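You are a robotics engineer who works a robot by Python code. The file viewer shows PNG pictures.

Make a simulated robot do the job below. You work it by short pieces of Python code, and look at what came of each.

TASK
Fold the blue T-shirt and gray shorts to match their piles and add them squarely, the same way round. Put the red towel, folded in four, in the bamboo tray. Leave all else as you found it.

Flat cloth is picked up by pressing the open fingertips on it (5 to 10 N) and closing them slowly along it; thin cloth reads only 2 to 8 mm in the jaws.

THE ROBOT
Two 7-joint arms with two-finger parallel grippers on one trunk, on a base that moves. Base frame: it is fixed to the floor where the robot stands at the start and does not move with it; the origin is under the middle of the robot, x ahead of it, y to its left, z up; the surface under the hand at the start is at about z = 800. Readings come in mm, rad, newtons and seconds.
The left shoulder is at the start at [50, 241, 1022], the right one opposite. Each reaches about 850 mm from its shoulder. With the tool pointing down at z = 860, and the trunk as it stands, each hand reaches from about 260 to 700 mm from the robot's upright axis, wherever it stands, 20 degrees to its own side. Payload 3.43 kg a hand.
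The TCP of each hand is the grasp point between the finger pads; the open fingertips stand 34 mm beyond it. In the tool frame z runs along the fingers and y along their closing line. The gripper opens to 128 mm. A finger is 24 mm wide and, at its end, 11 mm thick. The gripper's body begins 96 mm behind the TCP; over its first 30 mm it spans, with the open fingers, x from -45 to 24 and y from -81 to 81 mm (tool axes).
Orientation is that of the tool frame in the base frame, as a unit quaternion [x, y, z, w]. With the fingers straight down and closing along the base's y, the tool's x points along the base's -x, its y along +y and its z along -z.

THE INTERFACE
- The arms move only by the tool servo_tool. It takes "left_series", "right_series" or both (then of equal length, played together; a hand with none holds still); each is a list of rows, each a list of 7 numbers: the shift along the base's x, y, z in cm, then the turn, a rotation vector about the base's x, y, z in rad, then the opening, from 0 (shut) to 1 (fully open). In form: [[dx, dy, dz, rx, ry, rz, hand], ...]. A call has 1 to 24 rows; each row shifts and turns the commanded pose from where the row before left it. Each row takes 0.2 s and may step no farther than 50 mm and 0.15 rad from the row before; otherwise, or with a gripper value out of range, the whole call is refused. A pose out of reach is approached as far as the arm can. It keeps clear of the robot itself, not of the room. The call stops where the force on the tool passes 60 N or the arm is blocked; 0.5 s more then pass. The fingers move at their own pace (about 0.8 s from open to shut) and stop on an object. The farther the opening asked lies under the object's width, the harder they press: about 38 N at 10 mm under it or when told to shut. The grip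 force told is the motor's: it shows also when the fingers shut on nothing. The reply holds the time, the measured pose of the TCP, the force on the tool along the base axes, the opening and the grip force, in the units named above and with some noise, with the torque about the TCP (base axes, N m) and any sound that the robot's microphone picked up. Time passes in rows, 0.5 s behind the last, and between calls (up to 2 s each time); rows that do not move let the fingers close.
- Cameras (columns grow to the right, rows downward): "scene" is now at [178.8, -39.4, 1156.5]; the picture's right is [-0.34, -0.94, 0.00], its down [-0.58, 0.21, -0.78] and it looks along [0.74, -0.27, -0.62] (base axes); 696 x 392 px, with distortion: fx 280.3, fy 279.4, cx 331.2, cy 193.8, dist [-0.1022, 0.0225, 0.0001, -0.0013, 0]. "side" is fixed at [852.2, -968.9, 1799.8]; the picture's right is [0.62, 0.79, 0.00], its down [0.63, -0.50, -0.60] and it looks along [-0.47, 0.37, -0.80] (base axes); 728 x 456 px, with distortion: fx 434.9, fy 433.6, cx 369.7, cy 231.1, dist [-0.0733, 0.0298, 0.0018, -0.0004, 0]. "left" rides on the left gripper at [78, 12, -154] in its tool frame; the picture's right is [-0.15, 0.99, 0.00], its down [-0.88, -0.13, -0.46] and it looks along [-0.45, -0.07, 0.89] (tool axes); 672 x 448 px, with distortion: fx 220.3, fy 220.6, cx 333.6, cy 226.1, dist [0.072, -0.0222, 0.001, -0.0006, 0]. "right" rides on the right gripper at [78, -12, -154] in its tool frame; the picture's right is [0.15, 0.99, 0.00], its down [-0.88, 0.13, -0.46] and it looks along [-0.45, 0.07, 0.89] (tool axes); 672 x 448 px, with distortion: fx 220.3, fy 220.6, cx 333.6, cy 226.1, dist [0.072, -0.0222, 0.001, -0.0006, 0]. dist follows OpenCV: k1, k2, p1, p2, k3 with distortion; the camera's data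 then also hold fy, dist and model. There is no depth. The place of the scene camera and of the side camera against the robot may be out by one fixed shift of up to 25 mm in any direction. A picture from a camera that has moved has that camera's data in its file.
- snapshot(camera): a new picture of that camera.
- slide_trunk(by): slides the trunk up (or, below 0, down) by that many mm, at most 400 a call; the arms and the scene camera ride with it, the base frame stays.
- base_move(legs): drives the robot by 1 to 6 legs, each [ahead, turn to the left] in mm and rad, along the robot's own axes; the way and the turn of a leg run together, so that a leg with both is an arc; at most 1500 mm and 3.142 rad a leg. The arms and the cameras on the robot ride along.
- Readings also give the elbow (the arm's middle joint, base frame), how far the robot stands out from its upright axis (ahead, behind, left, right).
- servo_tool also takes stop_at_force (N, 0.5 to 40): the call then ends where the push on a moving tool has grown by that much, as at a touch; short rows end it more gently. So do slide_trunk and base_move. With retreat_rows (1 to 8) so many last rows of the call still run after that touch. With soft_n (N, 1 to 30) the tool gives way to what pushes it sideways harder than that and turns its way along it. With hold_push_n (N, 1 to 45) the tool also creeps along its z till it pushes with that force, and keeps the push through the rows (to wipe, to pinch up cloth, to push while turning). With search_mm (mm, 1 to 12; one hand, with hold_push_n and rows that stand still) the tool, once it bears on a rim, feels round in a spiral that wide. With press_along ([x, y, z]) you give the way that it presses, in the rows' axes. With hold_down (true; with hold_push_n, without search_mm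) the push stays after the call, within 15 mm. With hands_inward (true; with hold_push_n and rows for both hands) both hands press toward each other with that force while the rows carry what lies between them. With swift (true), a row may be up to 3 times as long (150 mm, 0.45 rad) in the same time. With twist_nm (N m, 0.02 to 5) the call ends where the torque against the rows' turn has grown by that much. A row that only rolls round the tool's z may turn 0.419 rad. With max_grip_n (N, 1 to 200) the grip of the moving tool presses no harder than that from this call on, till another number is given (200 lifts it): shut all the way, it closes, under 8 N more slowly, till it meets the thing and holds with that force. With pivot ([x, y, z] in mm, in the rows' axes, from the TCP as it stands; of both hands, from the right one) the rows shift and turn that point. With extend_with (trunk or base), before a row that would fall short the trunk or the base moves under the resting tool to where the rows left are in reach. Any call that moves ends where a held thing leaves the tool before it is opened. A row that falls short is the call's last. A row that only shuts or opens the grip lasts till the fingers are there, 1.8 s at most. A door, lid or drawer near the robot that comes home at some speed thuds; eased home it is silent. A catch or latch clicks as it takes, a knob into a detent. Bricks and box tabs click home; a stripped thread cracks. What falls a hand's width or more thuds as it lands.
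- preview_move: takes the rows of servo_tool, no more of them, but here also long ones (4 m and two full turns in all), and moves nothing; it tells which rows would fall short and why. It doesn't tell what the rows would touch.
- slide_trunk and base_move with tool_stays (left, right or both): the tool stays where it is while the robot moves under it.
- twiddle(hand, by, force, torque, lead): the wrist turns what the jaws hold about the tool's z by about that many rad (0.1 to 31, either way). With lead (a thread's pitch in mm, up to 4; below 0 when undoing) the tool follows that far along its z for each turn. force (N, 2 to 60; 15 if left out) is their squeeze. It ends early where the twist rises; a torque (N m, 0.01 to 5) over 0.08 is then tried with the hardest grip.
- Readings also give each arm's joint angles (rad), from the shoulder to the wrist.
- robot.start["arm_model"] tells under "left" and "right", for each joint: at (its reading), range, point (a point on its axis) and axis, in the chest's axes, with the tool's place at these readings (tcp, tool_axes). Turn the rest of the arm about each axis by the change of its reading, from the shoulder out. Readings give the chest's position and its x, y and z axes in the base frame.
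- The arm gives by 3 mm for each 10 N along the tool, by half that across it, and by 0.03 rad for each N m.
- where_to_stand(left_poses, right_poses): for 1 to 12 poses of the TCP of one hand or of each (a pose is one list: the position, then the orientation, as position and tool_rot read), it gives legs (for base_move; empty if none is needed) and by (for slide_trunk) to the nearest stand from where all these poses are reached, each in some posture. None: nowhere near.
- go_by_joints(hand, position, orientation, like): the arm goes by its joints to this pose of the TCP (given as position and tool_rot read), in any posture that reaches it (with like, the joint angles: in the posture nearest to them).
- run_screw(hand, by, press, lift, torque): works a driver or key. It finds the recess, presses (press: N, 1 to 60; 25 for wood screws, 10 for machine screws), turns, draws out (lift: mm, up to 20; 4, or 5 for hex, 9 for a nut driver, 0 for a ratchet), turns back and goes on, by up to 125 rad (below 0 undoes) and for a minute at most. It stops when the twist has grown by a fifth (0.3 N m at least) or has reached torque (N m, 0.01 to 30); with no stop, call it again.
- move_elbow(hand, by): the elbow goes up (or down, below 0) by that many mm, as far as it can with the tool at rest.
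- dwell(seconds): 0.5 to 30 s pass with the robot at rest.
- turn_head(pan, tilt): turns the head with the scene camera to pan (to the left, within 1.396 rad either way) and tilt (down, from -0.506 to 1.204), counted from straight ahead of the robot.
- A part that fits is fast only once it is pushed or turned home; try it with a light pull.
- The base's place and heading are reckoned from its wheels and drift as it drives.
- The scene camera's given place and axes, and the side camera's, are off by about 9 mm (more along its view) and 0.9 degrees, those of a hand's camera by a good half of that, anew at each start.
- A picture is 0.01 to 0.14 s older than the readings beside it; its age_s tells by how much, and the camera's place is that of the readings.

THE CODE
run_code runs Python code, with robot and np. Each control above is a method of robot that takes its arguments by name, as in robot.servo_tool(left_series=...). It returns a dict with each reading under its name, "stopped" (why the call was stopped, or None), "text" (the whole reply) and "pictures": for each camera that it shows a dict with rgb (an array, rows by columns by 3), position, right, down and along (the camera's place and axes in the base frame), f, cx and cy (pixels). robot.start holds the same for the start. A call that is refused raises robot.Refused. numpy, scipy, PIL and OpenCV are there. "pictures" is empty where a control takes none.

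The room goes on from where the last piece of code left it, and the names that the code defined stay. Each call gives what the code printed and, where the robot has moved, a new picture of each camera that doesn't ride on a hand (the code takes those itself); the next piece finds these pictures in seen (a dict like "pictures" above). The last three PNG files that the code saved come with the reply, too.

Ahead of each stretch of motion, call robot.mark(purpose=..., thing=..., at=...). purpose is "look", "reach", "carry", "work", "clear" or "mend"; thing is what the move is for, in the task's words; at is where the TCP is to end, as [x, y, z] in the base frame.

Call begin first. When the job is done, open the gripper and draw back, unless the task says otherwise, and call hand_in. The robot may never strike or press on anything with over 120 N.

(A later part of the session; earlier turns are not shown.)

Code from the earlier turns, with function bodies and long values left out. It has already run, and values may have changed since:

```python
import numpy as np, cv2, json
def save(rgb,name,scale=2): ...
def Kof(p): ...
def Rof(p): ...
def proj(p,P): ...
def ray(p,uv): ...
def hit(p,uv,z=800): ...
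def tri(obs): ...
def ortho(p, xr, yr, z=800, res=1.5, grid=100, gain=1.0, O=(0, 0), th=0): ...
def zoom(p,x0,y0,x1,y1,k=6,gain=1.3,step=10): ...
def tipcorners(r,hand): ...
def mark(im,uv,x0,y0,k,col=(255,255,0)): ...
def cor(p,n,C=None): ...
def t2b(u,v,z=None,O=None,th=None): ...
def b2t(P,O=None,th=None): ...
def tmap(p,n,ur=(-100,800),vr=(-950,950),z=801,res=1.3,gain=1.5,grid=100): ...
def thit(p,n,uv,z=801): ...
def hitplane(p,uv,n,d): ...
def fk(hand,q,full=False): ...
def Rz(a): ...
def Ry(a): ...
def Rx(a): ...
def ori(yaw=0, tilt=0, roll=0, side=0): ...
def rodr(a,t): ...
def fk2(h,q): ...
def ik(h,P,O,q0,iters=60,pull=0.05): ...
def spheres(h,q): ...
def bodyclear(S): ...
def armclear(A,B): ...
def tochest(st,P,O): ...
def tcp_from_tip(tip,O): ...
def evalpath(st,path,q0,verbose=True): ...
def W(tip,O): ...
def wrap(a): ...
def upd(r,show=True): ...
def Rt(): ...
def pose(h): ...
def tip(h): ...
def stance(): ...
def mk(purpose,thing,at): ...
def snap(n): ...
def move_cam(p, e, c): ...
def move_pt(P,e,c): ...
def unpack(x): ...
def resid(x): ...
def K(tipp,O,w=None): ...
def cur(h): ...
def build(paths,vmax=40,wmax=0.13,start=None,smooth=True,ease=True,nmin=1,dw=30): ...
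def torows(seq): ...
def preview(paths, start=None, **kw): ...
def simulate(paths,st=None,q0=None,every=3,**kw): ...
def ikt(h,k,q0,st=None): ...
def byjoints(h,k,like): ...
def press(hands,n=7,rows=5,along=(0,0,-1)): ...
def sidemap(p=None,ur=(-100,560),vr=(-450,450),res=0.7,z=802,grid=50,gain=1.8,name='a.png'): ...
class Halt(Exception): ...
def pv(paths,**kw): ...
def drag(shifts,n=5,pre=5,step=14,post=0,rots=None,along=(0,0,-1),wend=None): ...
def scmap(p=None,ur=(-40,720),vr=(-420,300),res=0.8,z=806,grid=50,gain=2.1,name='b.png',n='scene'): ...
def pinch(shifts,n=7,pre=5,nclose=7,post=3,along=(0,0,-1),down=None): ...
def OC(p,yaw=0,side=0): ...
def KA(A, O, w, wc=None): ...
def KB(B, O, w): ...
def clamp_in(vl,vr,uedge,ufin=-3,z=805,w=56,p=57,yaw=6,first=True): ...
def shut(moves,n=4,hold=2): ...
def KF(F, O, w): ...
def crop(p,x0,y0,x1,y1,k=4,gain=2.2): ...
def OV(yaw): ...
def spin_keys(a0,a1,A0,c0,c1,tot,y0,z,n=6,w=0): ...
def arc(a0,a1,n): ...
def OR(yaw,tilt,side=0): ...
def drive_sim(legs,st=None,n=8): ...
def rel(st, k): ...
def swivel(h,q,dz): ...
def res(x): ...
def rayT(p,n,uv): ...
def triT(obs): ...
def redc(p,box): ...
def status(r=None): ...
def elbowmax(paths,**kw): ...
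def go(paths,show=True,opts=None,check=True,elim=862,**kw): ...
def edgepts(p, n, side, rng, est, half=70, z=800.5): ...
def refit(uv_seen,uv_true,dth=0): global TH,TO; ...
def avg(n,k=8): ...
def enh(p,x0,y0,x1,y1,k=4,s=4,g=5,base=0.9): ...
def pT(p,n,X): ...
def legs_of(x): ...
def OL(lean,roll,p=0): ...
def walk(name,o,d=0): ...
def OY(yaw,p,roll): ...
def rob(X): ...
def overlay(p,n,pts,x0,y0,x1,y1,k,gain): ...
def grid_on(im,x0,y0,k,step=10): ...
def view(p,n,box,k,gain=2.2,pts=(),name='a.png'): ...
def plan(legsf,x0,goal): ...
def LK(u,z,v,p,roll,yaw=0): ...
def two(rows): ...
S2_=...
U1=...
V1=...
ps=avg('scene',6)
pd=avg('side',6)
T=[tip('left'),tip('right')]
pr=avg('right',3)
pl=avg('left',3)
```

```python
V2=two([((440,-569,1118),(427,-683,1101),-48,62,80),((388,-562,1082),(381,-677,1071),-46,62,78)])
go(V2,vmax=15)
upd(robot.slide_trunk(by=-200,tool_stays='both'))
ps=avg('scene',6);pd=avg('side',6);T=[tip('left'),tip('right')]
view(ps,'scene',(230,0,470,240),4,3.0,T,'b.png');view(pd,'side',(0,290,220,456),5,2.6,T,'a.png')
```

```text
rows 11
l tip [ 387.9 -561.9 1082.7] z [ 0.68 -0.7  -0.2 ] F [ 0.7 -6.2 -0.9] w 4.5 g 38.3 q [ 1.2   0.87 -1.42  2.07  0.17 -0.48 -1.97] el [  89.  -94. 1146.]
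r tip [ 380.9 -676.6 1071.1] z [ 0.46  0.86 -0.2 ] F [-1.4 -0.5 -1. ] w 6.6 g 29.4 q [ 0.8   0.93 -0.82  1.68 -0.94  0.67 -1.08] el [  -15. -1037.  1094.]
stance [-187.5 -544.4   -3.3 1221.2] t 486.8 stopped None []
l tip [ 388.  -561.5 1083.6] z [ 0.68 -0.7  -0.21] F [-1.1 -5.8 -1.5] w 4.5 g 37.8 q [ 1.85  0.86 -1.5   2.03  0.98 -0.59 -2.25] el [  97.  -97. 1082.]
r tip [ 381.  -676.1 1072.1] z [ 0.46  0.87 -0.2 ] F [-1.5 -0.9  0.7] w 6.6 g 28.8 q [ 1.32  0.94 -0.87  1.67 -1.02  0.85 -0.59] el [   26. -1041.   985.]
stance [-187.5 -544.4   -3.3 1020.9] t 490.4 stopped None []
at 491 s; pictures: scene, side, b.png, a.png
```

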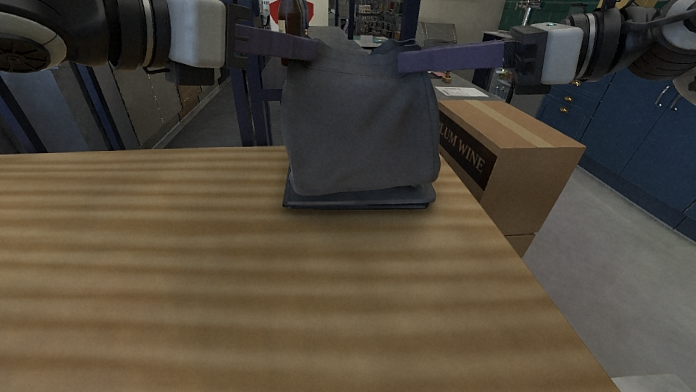

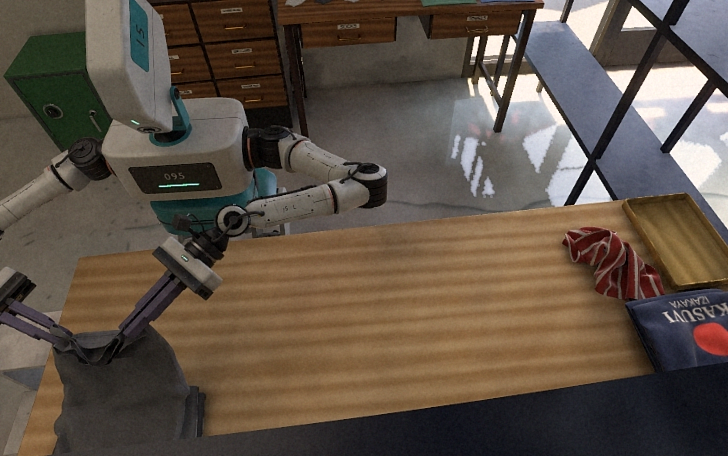

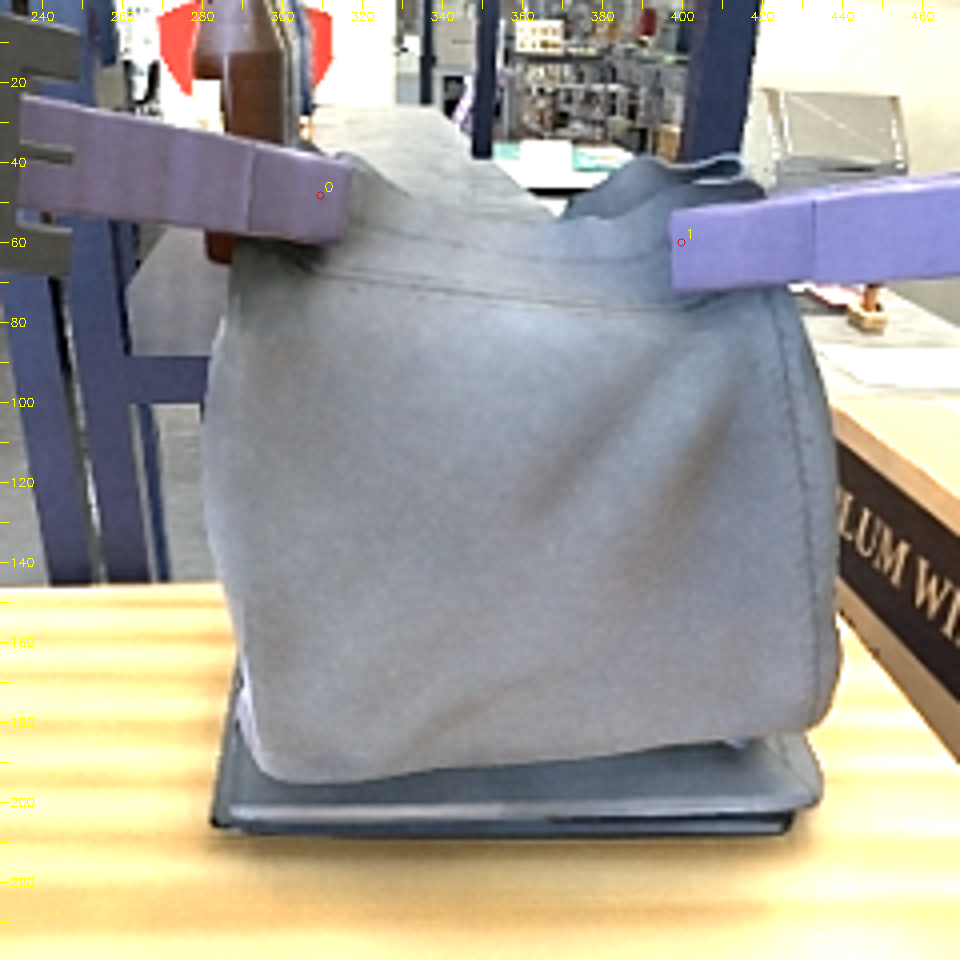

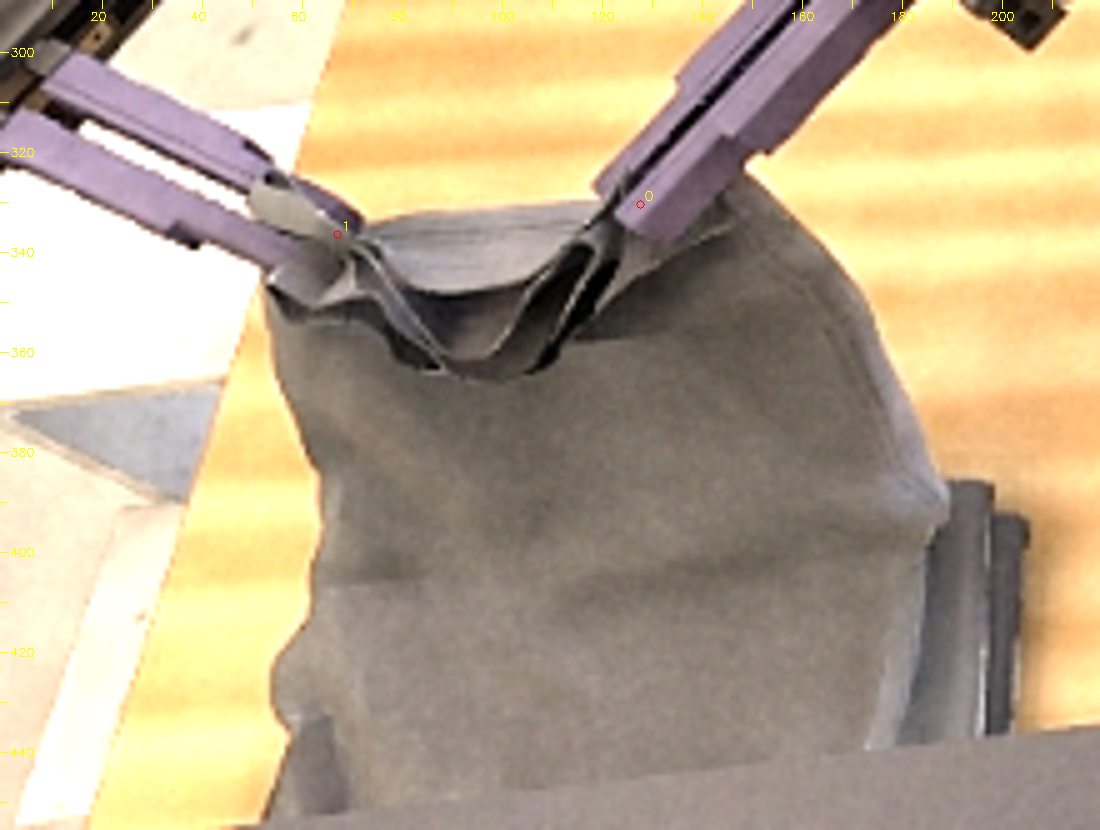

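```python
ps=avg('scene',20);pd=avg('side',16)
view(ps,'scene',(370,150,450,215),14,3.4,(),'b.png');save(enh(ps,275,150,450,215,7,s=5,g=6),'c.png',1);save(enh(pd,40,370,210,456,7,s=5,g=6),'a.png',1)
print(thit(ps,'scene',[(414,186.5),(430,182),(360,192),(305,195.5)],z=828).round())
print('crotch',triT([(ps,'scene',(289,177)),(pd,'side',(189,390))]))
print('right bulge',triT([(ps,'scene',(440,162)),(pd,'side',(54,426))]),triT([(ps,'scene',(437,176)),(pd,'side',(54,426))]))
```

```text
[[ 448. -759.  828.]
 [ 464. -797.  828.]
 [ 433. -649.  828.]
 [ 426. -545.  828.]]
crotch (array([ 431.5, -520.2,  866.5]), [2.4, 2.4])
right bulge (array([ 471.6, -804. ,  865.5]), [9.0, 9.0]) (array([ 466.5, -810.4,  840.3]), [0.2, 0.2])
at 491 s; pictures: b.png, c.png, a.png
```

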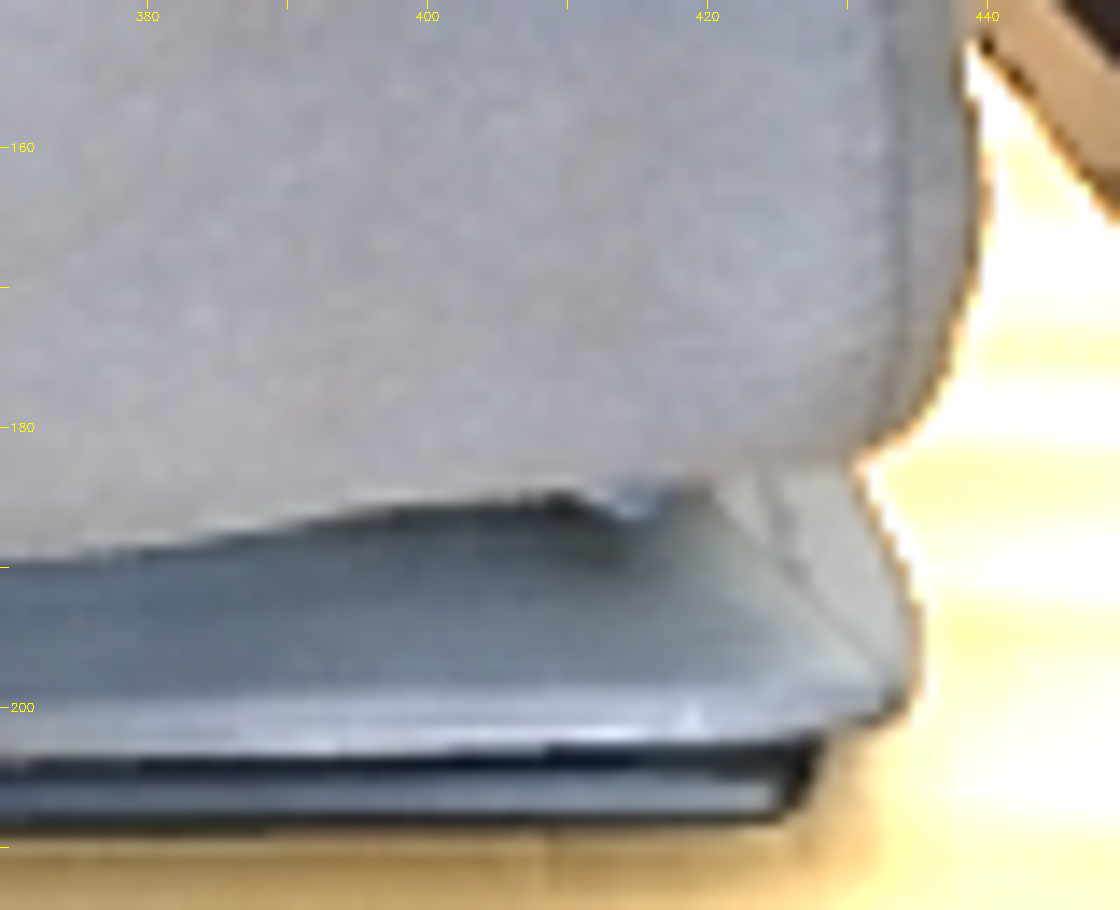

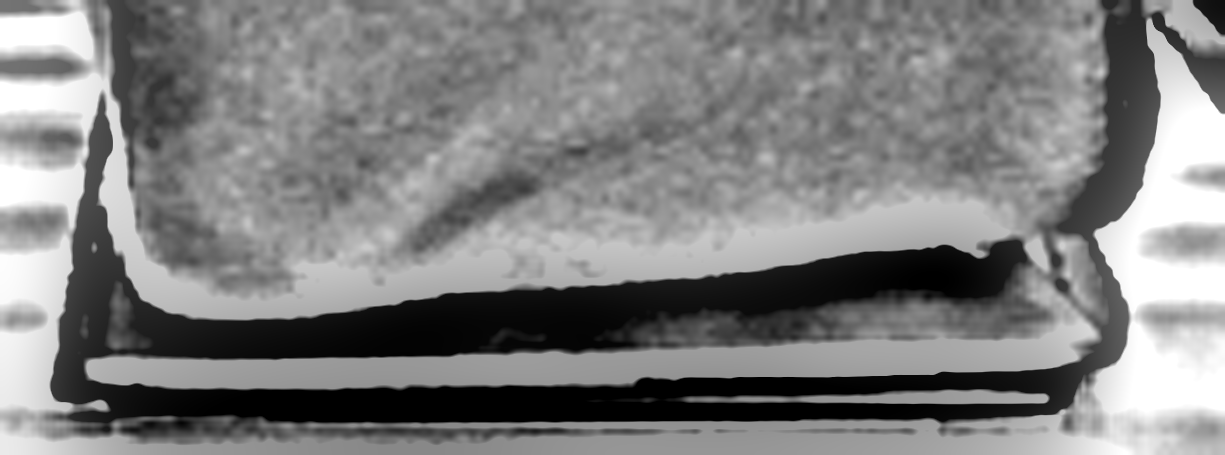

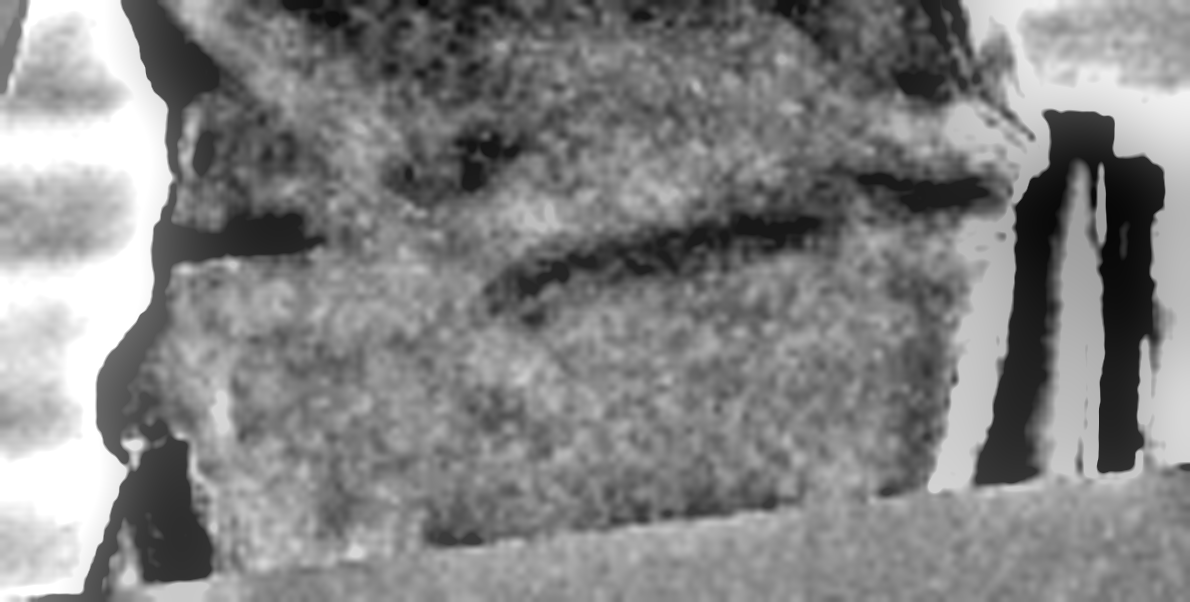

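```python
V3=two([((368,-558,1088),(352,-673,1094),-46,62,78),((345,-556,1066),(325,-671,1066),-46,60,78)])
go(V3,vmax=14)
ps=avg('scene',10);pd=avg('side',10);T=[tip('left'),tip('right')]
view(ps,'scene',(260,120,470,220),6,3.2,T,'b.png');view(pd,'side',(20,330,220,456),6,2.6,T,'a.png')
```

```text
rows 7
l tip [ 344.4 -556.3 1064.6] z [ 0.68 -0.71 -0.21] F [-1.2 -6.5 -0.1] w 4.5 g 38.3 q [ 1.81  0.94 -1.46  2.22  0.86 -0.66 -2.12] el [  82.  -80. 1070.]
r tip [ 324.8 -671.1 1065.8] z [ 0.49  0.85 -0.21] F [-0.1 -0.4  2.4] w 6.6 g 28.4 q [ 1.28  1.11 -0.87  1.95 -1.07  0.73 -0.42] el [  -19. -1067.   991.]
stance [-187.5 -544.4   -3.3 1020.9] t 492.4 stopped None []
at 493 s; pictures: scene, side, b.png, a.png
```

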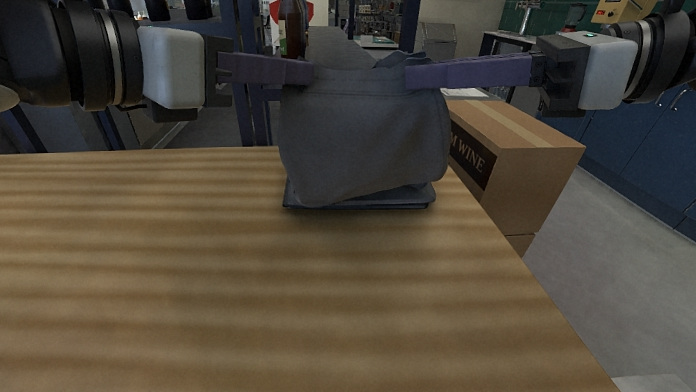

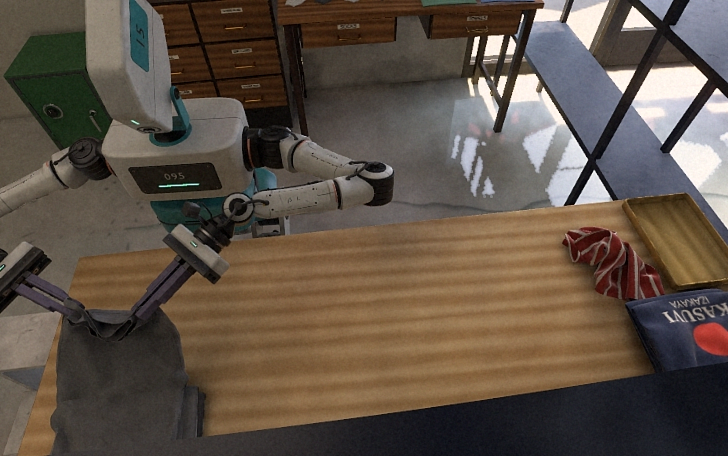

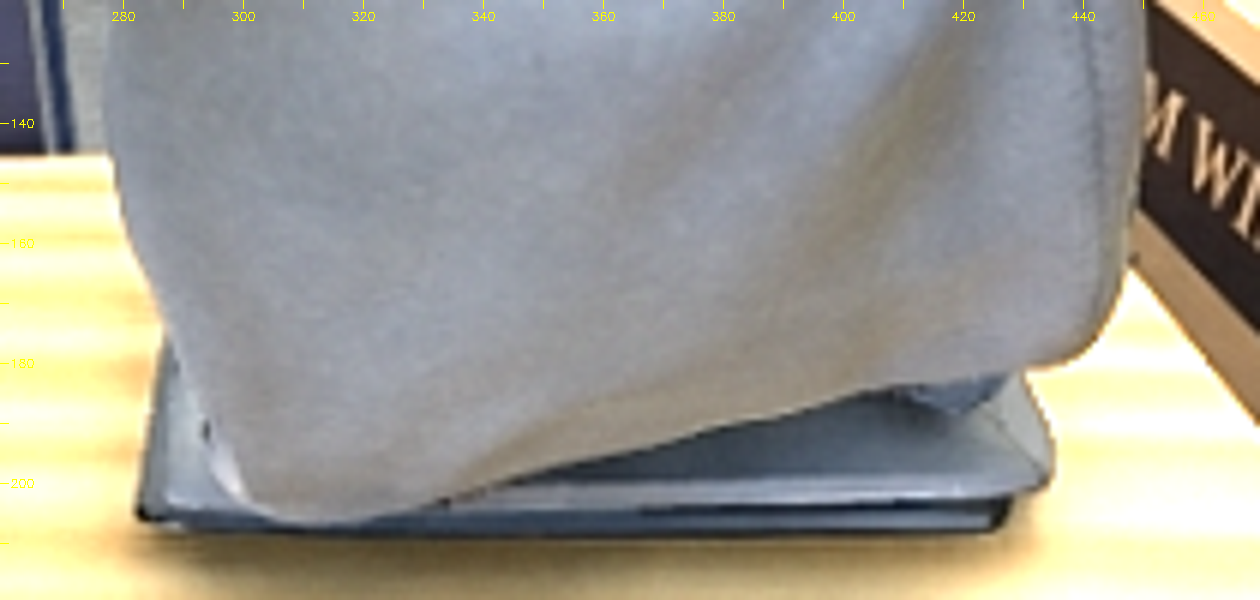

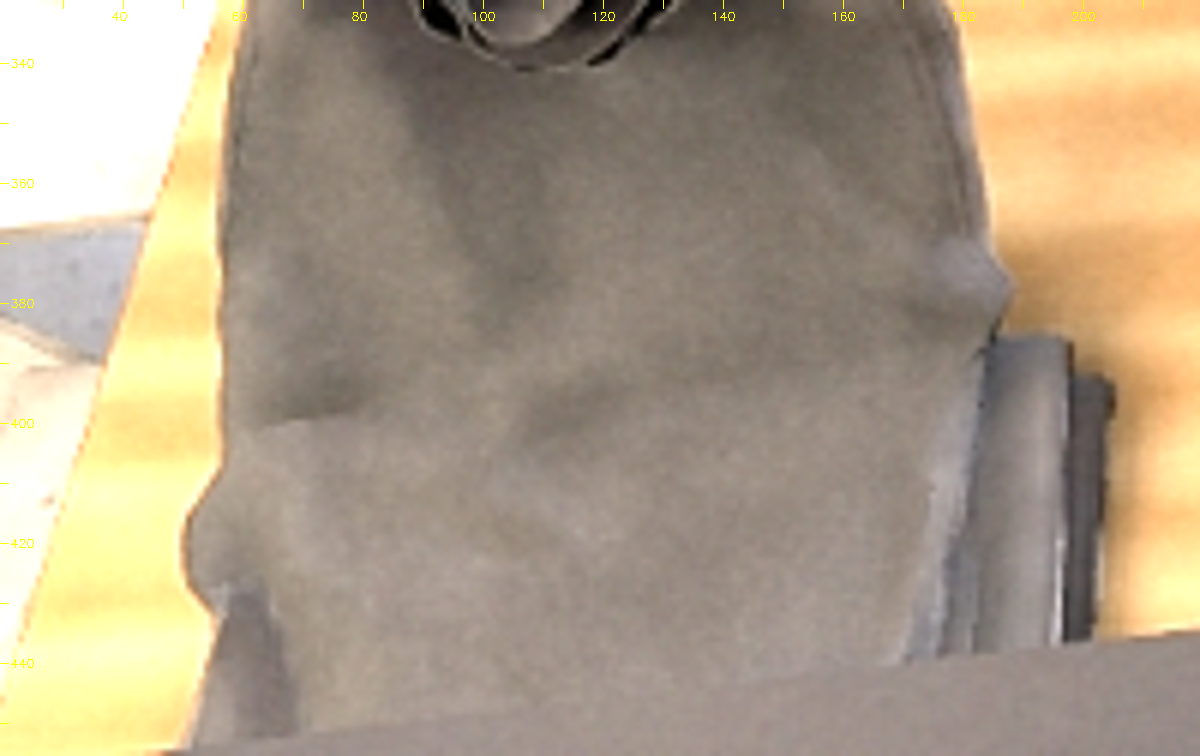

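```python
A0=two([((450,-570,1100),(432,-684,1088),-46,56,82),((600,-592,1140),(578,-705,1117),-41,46,86)])
mk('mend','gray shorts: hem corner turned under',(622,-580,1341))
go(A0,vmax=22)
upd(robot.slide_trunk(by=202),False)
go(two([((648,-600,1341),(625,-713,1318),-37,40,88)]),vmax=10)
robot.dwell(seconds=2.0)
ps=avg('scene',8);T=[tip('left'),tip('right')]
view(ps,'scene',(290,150,430,285),8,3.2,T,'b.png')
```

```text
rows 14
l tip [ 599.9 -592.1 1140.1] z [ 0.75 -0.66 -0.08] F [-2.6 -3.9 -3.3] w 4.2 g 38.2 q [ 2.12  0.28 -2.18  1.03  0.62  0.09 -1.53] el [ 144. -252. 1169.]
r tip [ 577.7 -705.4 1116. ] z [ 0.69  0.72 -0.07] F [-1.7 -4.   0.3] w 6.6 g 27.8 q [ 1.48  0.5  -0.87  0.92 -1.16  0.77 -0.79] el [ 119. -940. 1011.]
stance [-187.5 -544.4   -3.3 1022.1] t 497.1 stopped None []
rows 6
l tip [ 647.5 -599.2 1342.3] z [ 0.8  -0.6  -0.03] F [-1.2 -3.9 -2.1] w 4.2 g 37.6 q [ 2.01  0.11 -2.22  0.72  0.61  0.14 -1.46] el [ 162. -304. 1344.]
r tip [ 624.1 -712.3 1319.4] z [ 0.76  0.65 -0.03] F [-2.  -3.7 -1.5] w 6.3 g 27.2 q [ 1.53  0.38 -0.87  0.69 -1.16  0.7  -0.9 ] el [ 136. -905. 1225.]
stance [-187.5 -544.4   -3.3 1223.2] t 502.4 stopped None []
at 505 s; pictures: scene, side, b.png
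```

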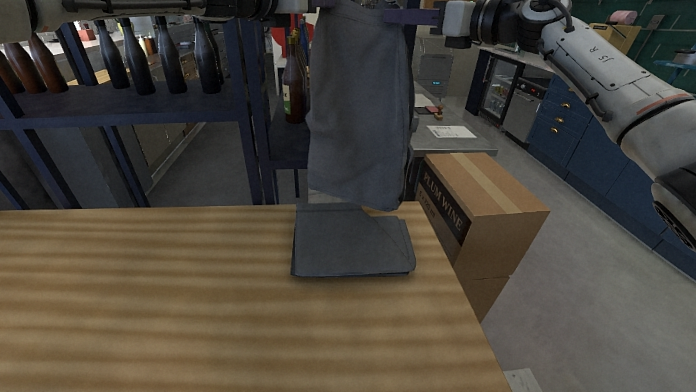

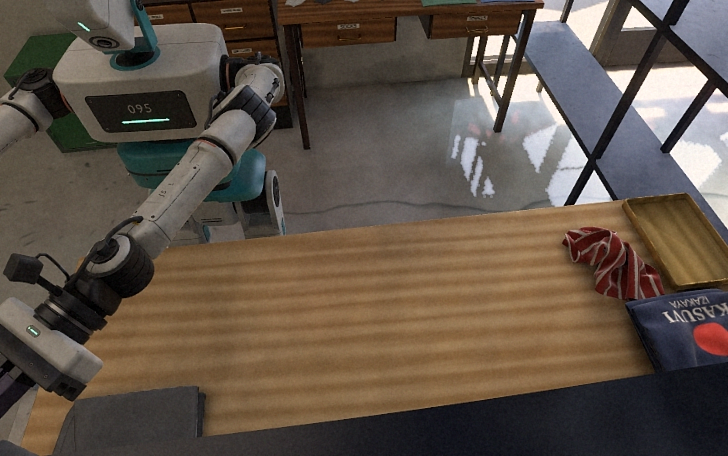

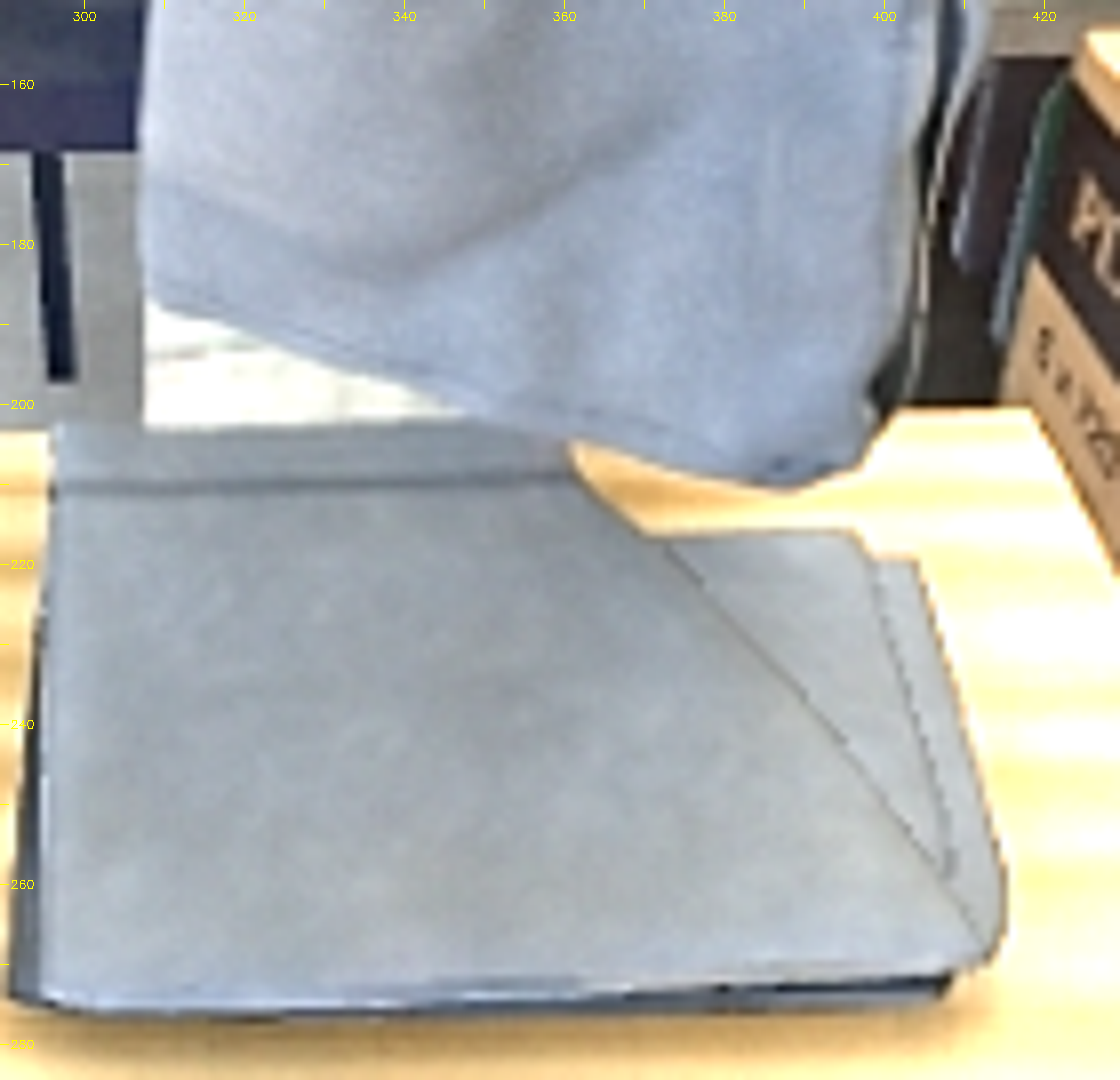

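```python
A1=two([((630,-603,1300),(640,-716,1275),-40,34,88),((629,-601,1266),(639,-714,1242),-41,35,87)])
A3=two([((585,-596,1258),(592,-710,1235),-44,44,85),((530,-590,1250),(536,-704,1227),-46,54,83)])
pv({h:A1[h]+A3[h] for h in A1},vmax=14)
mk('carry','gray shorts onto their pile',(507,-566,1254))
go(A1,vmax=9,show=False)
p1=avg('scene',3)
go(A3,vmax=18)
ps=avg('scene',8);T=[tip('left'),tip('right')]
view(p1,'scene',(290,150,430,285),7,3.2,T,'a.png');view(ps,'scene',(290,150,430,285),7,3.2,T,'b.png')
```

```text
14 every row is in reach
rows 7
l tip [ 530.  -590.2 1250.5] z [ 0.69 -0.72 -0.12] F [-1.  -4.3 -1.9] w 4.2 g 38.9 q [ 1.93  0.55 -1.92  1.46  0.43 -0.09 -1.66] el [ 143. -175. 1313.]
r tip [ 536.4 -704.3 1226.5] z [ 0.58  0.81 -0.12] F [-1.4 -4.  -0.7] w 6.3 g 26.7 q [ 1.29  0.59 -0.82  1.04 -1.04  0.87 -0.96] el [  98. -963. 1163.]
stance [-187.5 -544.4   -3.3 1223.2] t 510.2 stopped None []
at 511 s; pictures: scene, side, a.png, b.png
```

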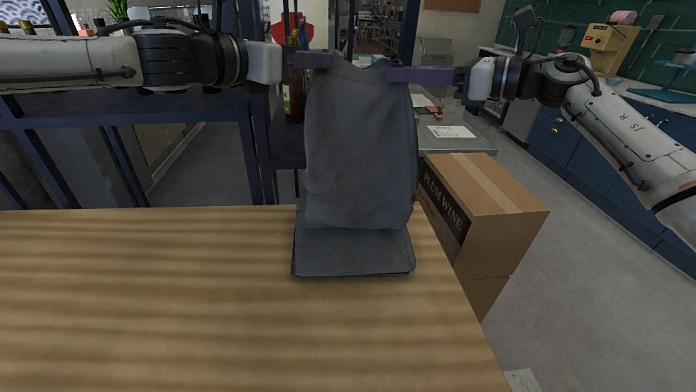

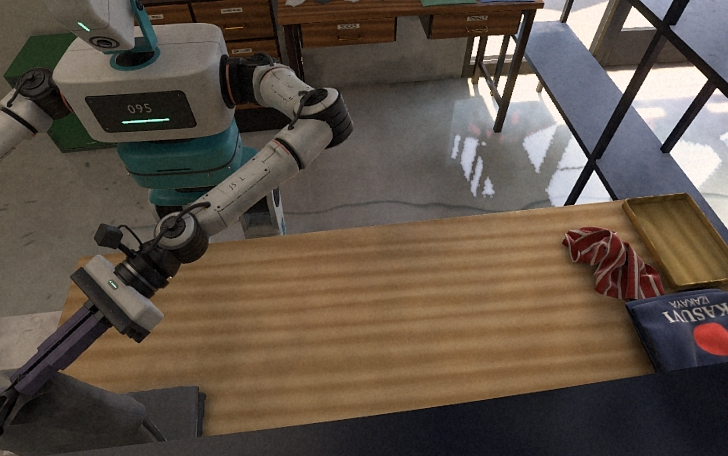

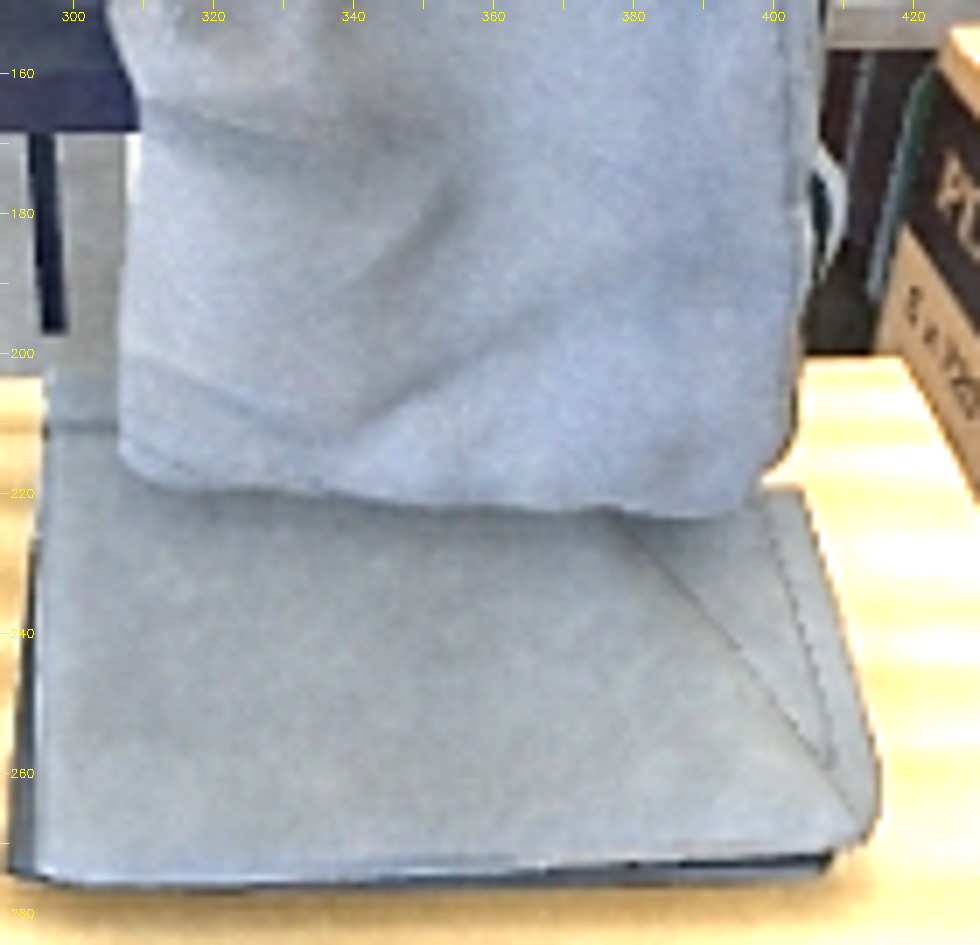

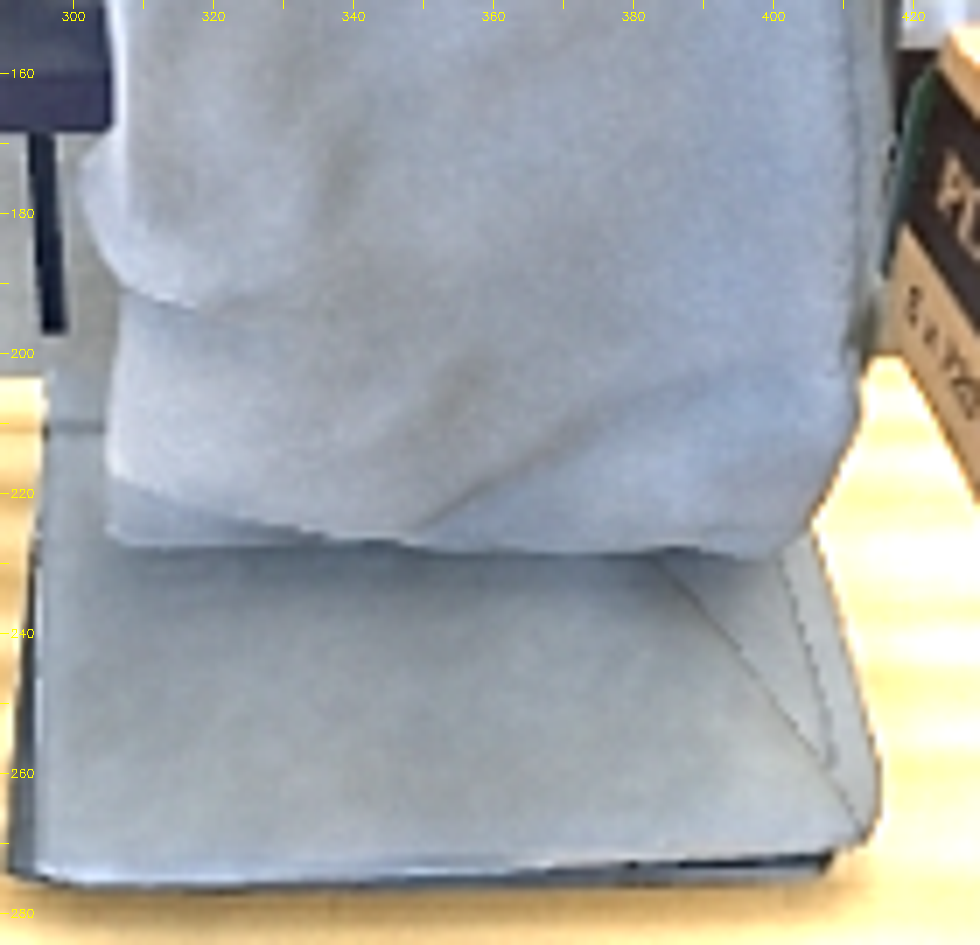

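```python
A4=two([((478,-583,1222),(483,-698,1200),-47,60,82),((425,-574,1175),(428,-689,1155),-47,62,80),((385,-566,1122),(385,-682,1105),-46,62,78),((368,-562,1082),(368,-678,1070),-46,62,78)])
go(A4,vmax=16)
ps=avg('scene',8);pd=avg('side',8);T=[tip('left'),tip('right')]
view(ps,'scene',(270,150,450,295),6,3.2,T,'b.png');view(pd,'side',(20,320,220,456),6,2.6,T,'a.png')
```

```text
rows 17
l tip [ 367.7 -562.  1082.1] z [ 0.68 -0.71 -0.2 ] F [ 0.2 -5.9 -2.4] w 4.2 g 38.3 q [ 1.37  0.9  -1.65  2.14 -0.06 -0.51 -1.66] el [  93.  -88. 1180.]
r tip [ 367.5 -676.8 1069.8] z [ 0.46  0.86 -0.21] F [-1.5  0.3  1. ] w 6.3 g 27.3 q [ 0.74  0.95 -0.76  1.74 -0.98  0.66 -1.04] el [  -26. -1040.  1091.]
stance [-187.5 -544.4   -3.3 1223.2] t 514.3 stopped None []
at 515 s; pictures: scene, side, b.png, a.png
```

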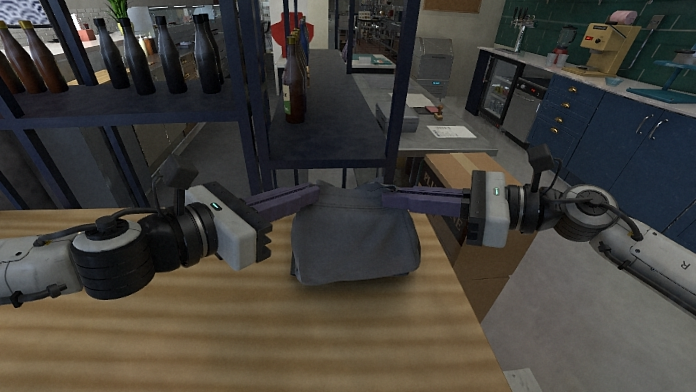

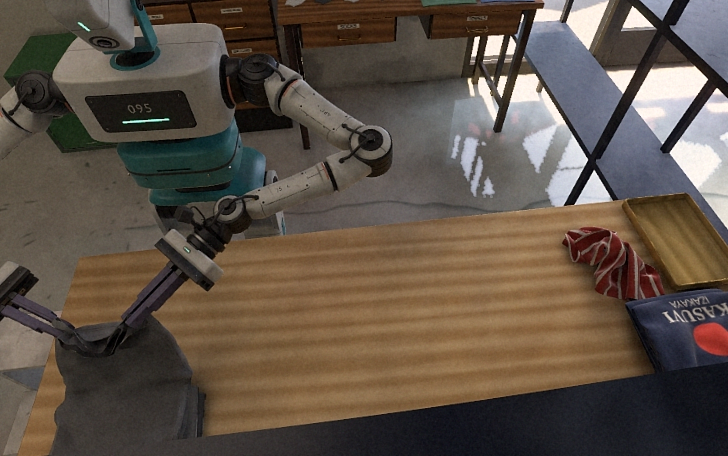

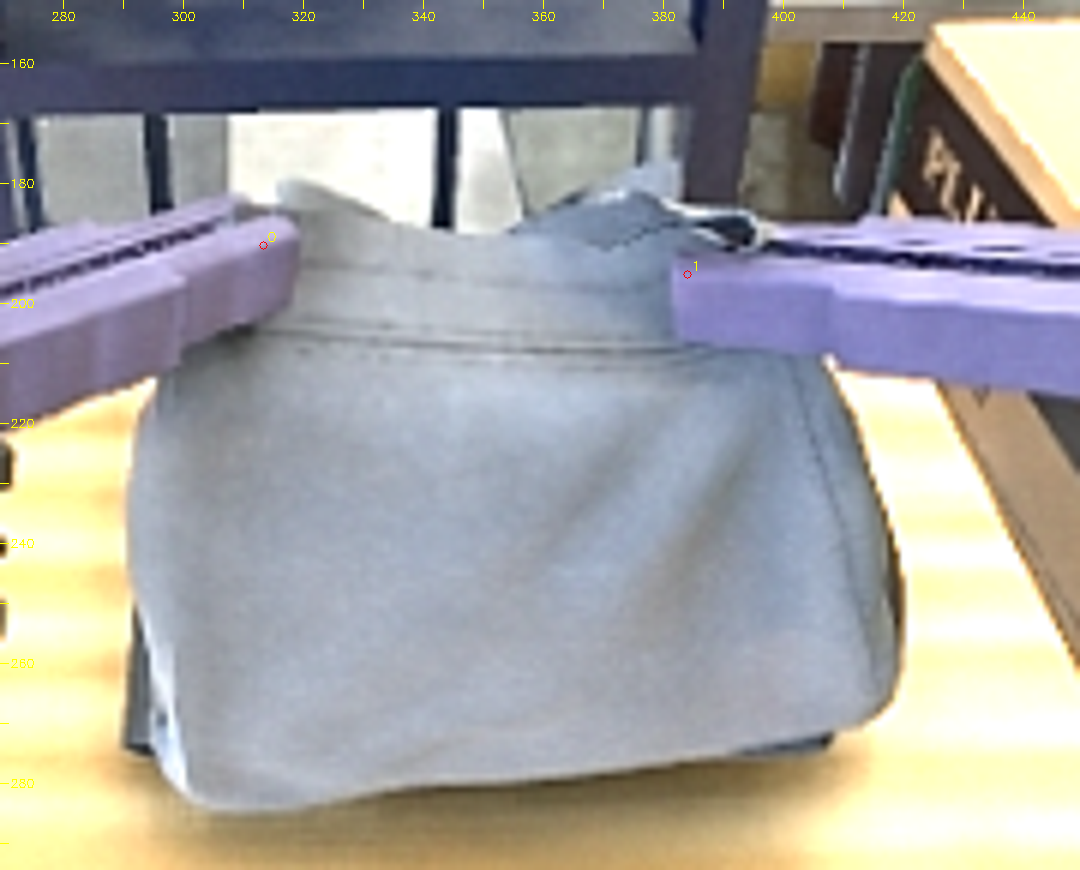

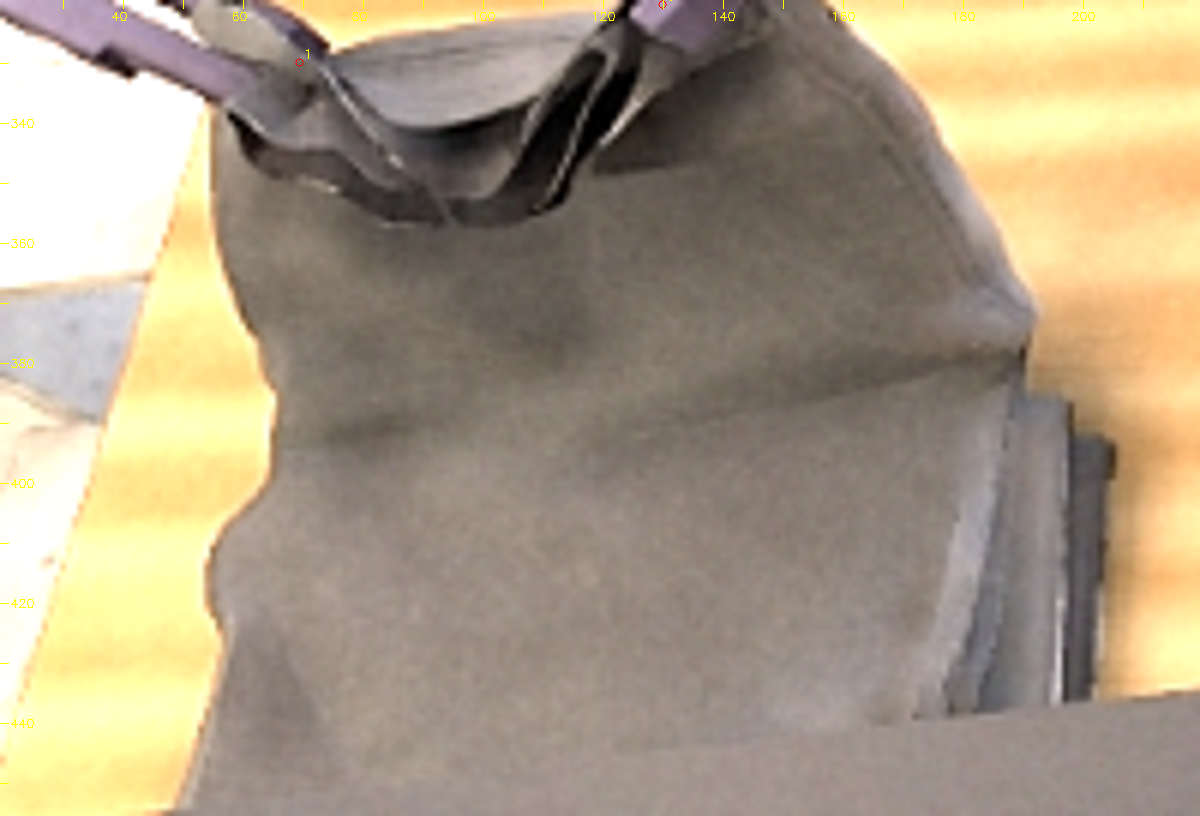

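```python
upd(robot.slide_trunk(by=-205,tool_stays='both'),False)
F1=two([((402,-560,1086),(404,-676,1078),-44,56,78),((452,-558,1068),(454,-674,1063),-41,48,76),((512,-556,1020),(512,-672,1018),-37,40,73),((572,-555,958),(570,-671,958),-32,33,70),((622,-554,899),(618,-670,900),-28,28,67),((650,-554,866),(644,-670,868),-26,25,65)])
simulate(F1,every=6,vmax=20);pv(F1,vmax=20)
mk('work','gray shorts: fold the waist over',(622,-540,880))
go(F1,vmax=18)
ps=avg('scene',8);pd=avg('side',8);pr=avg('right',4);pl=avg('left',4);T=[tip('left'),tip('right')]
view(ps,'scene',(250,100,470,230),6,3.0,T,'b.png');view(pd,'side',(20,320,220,456),6,2.6,T,'a.png')
save(np.hstack([crop(pl,220,110,520,330,2,1.9),crop(pr,160,110,460,330,2,2.0)]),'c.png',1.2)
```

```text
0 l e=0/0.00 q=[ 2.1  0.9 -1.8  2.1  0.8 -0.5 -2. ] el=[  74.  -92. 1128.] body=186 | r e=0/0.00 q=[ 1.3  1.  -0.8  1.7 -1.1  0.9 -0.5] el=[   19. -1044.   977.] body=202 arms=128
6 l e=0/0.00 q=[ 2.   0.7 -1.8  1.8  0.9 -0.5 -2.1] el=[ 113. -132. 1122.] body=174 | r e=0/0.00 q=[ 1.4  0.8 -1.   1.6 -1.5  0.7 -0.2] el=[   61. -1014.   999.] body=189 arms=121
12 l e=0/0.00 q=[ 1.8  0.5 -1.8  1.5  0.9 -0.4 -2.1] el=[ 153. -181. 1086.] body=158 | r e=0/0.00 q=[ 1.4  0.6 -1.2  1.4 -1.8  0.6  0. ] el=[  97. -973.  992.] body=171 arms=112
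18 l e=0/0.00 q=[ 1.7  0.3 -1.9  1.   1.  -0.3 -2.3] el=[ 181. -253. 1046.] body=132 | r e=0/0.00 q=[ 1.4  0.4 -1.3  1.  -1.8  0.5  0. ] el=[ 133. -906.  978.] body=143 arms=89
20 l e=0/0.00 q=[ 1.6  0.2 -1.9  0.8  1.2 -0.3 -2.4] el=[ 186. -280. 1033.] body=121 | r e=0/0.00 q=[ 1.4  0.3 -1.3  0.8 -1.8  0.5 -0. ] el=[ 142. -881.  976.] body=132 arms=79
20 every row is in reach
rows 22
l tip [ 649.1 -553.6  865.6] z [ 0.82 -0.39 -0.43] F [-3.4 -4.8  1.3] w 4.2 g 38.4 q [ 1.72  0.16 -2.12  0.85  1.25 -0.24 -2.28] el [ 184. -290. 1055.]
r tip [ 643.  -670.   867.6] z [ 0.82  0.39 -0.42] F [-1.6 -2.4  0.7] w 5.9 g 25.8 q [ 1.36  0.3  -1.21  0.83 -1.88  0.51 -0.04] el [ 140. -879.  965.]
stance [-187.5 -544.4   -3.3 1020.2] t 524.2 stopped None []
at 524 s; pictures: scene, side, b.png, a.png, c.png
```

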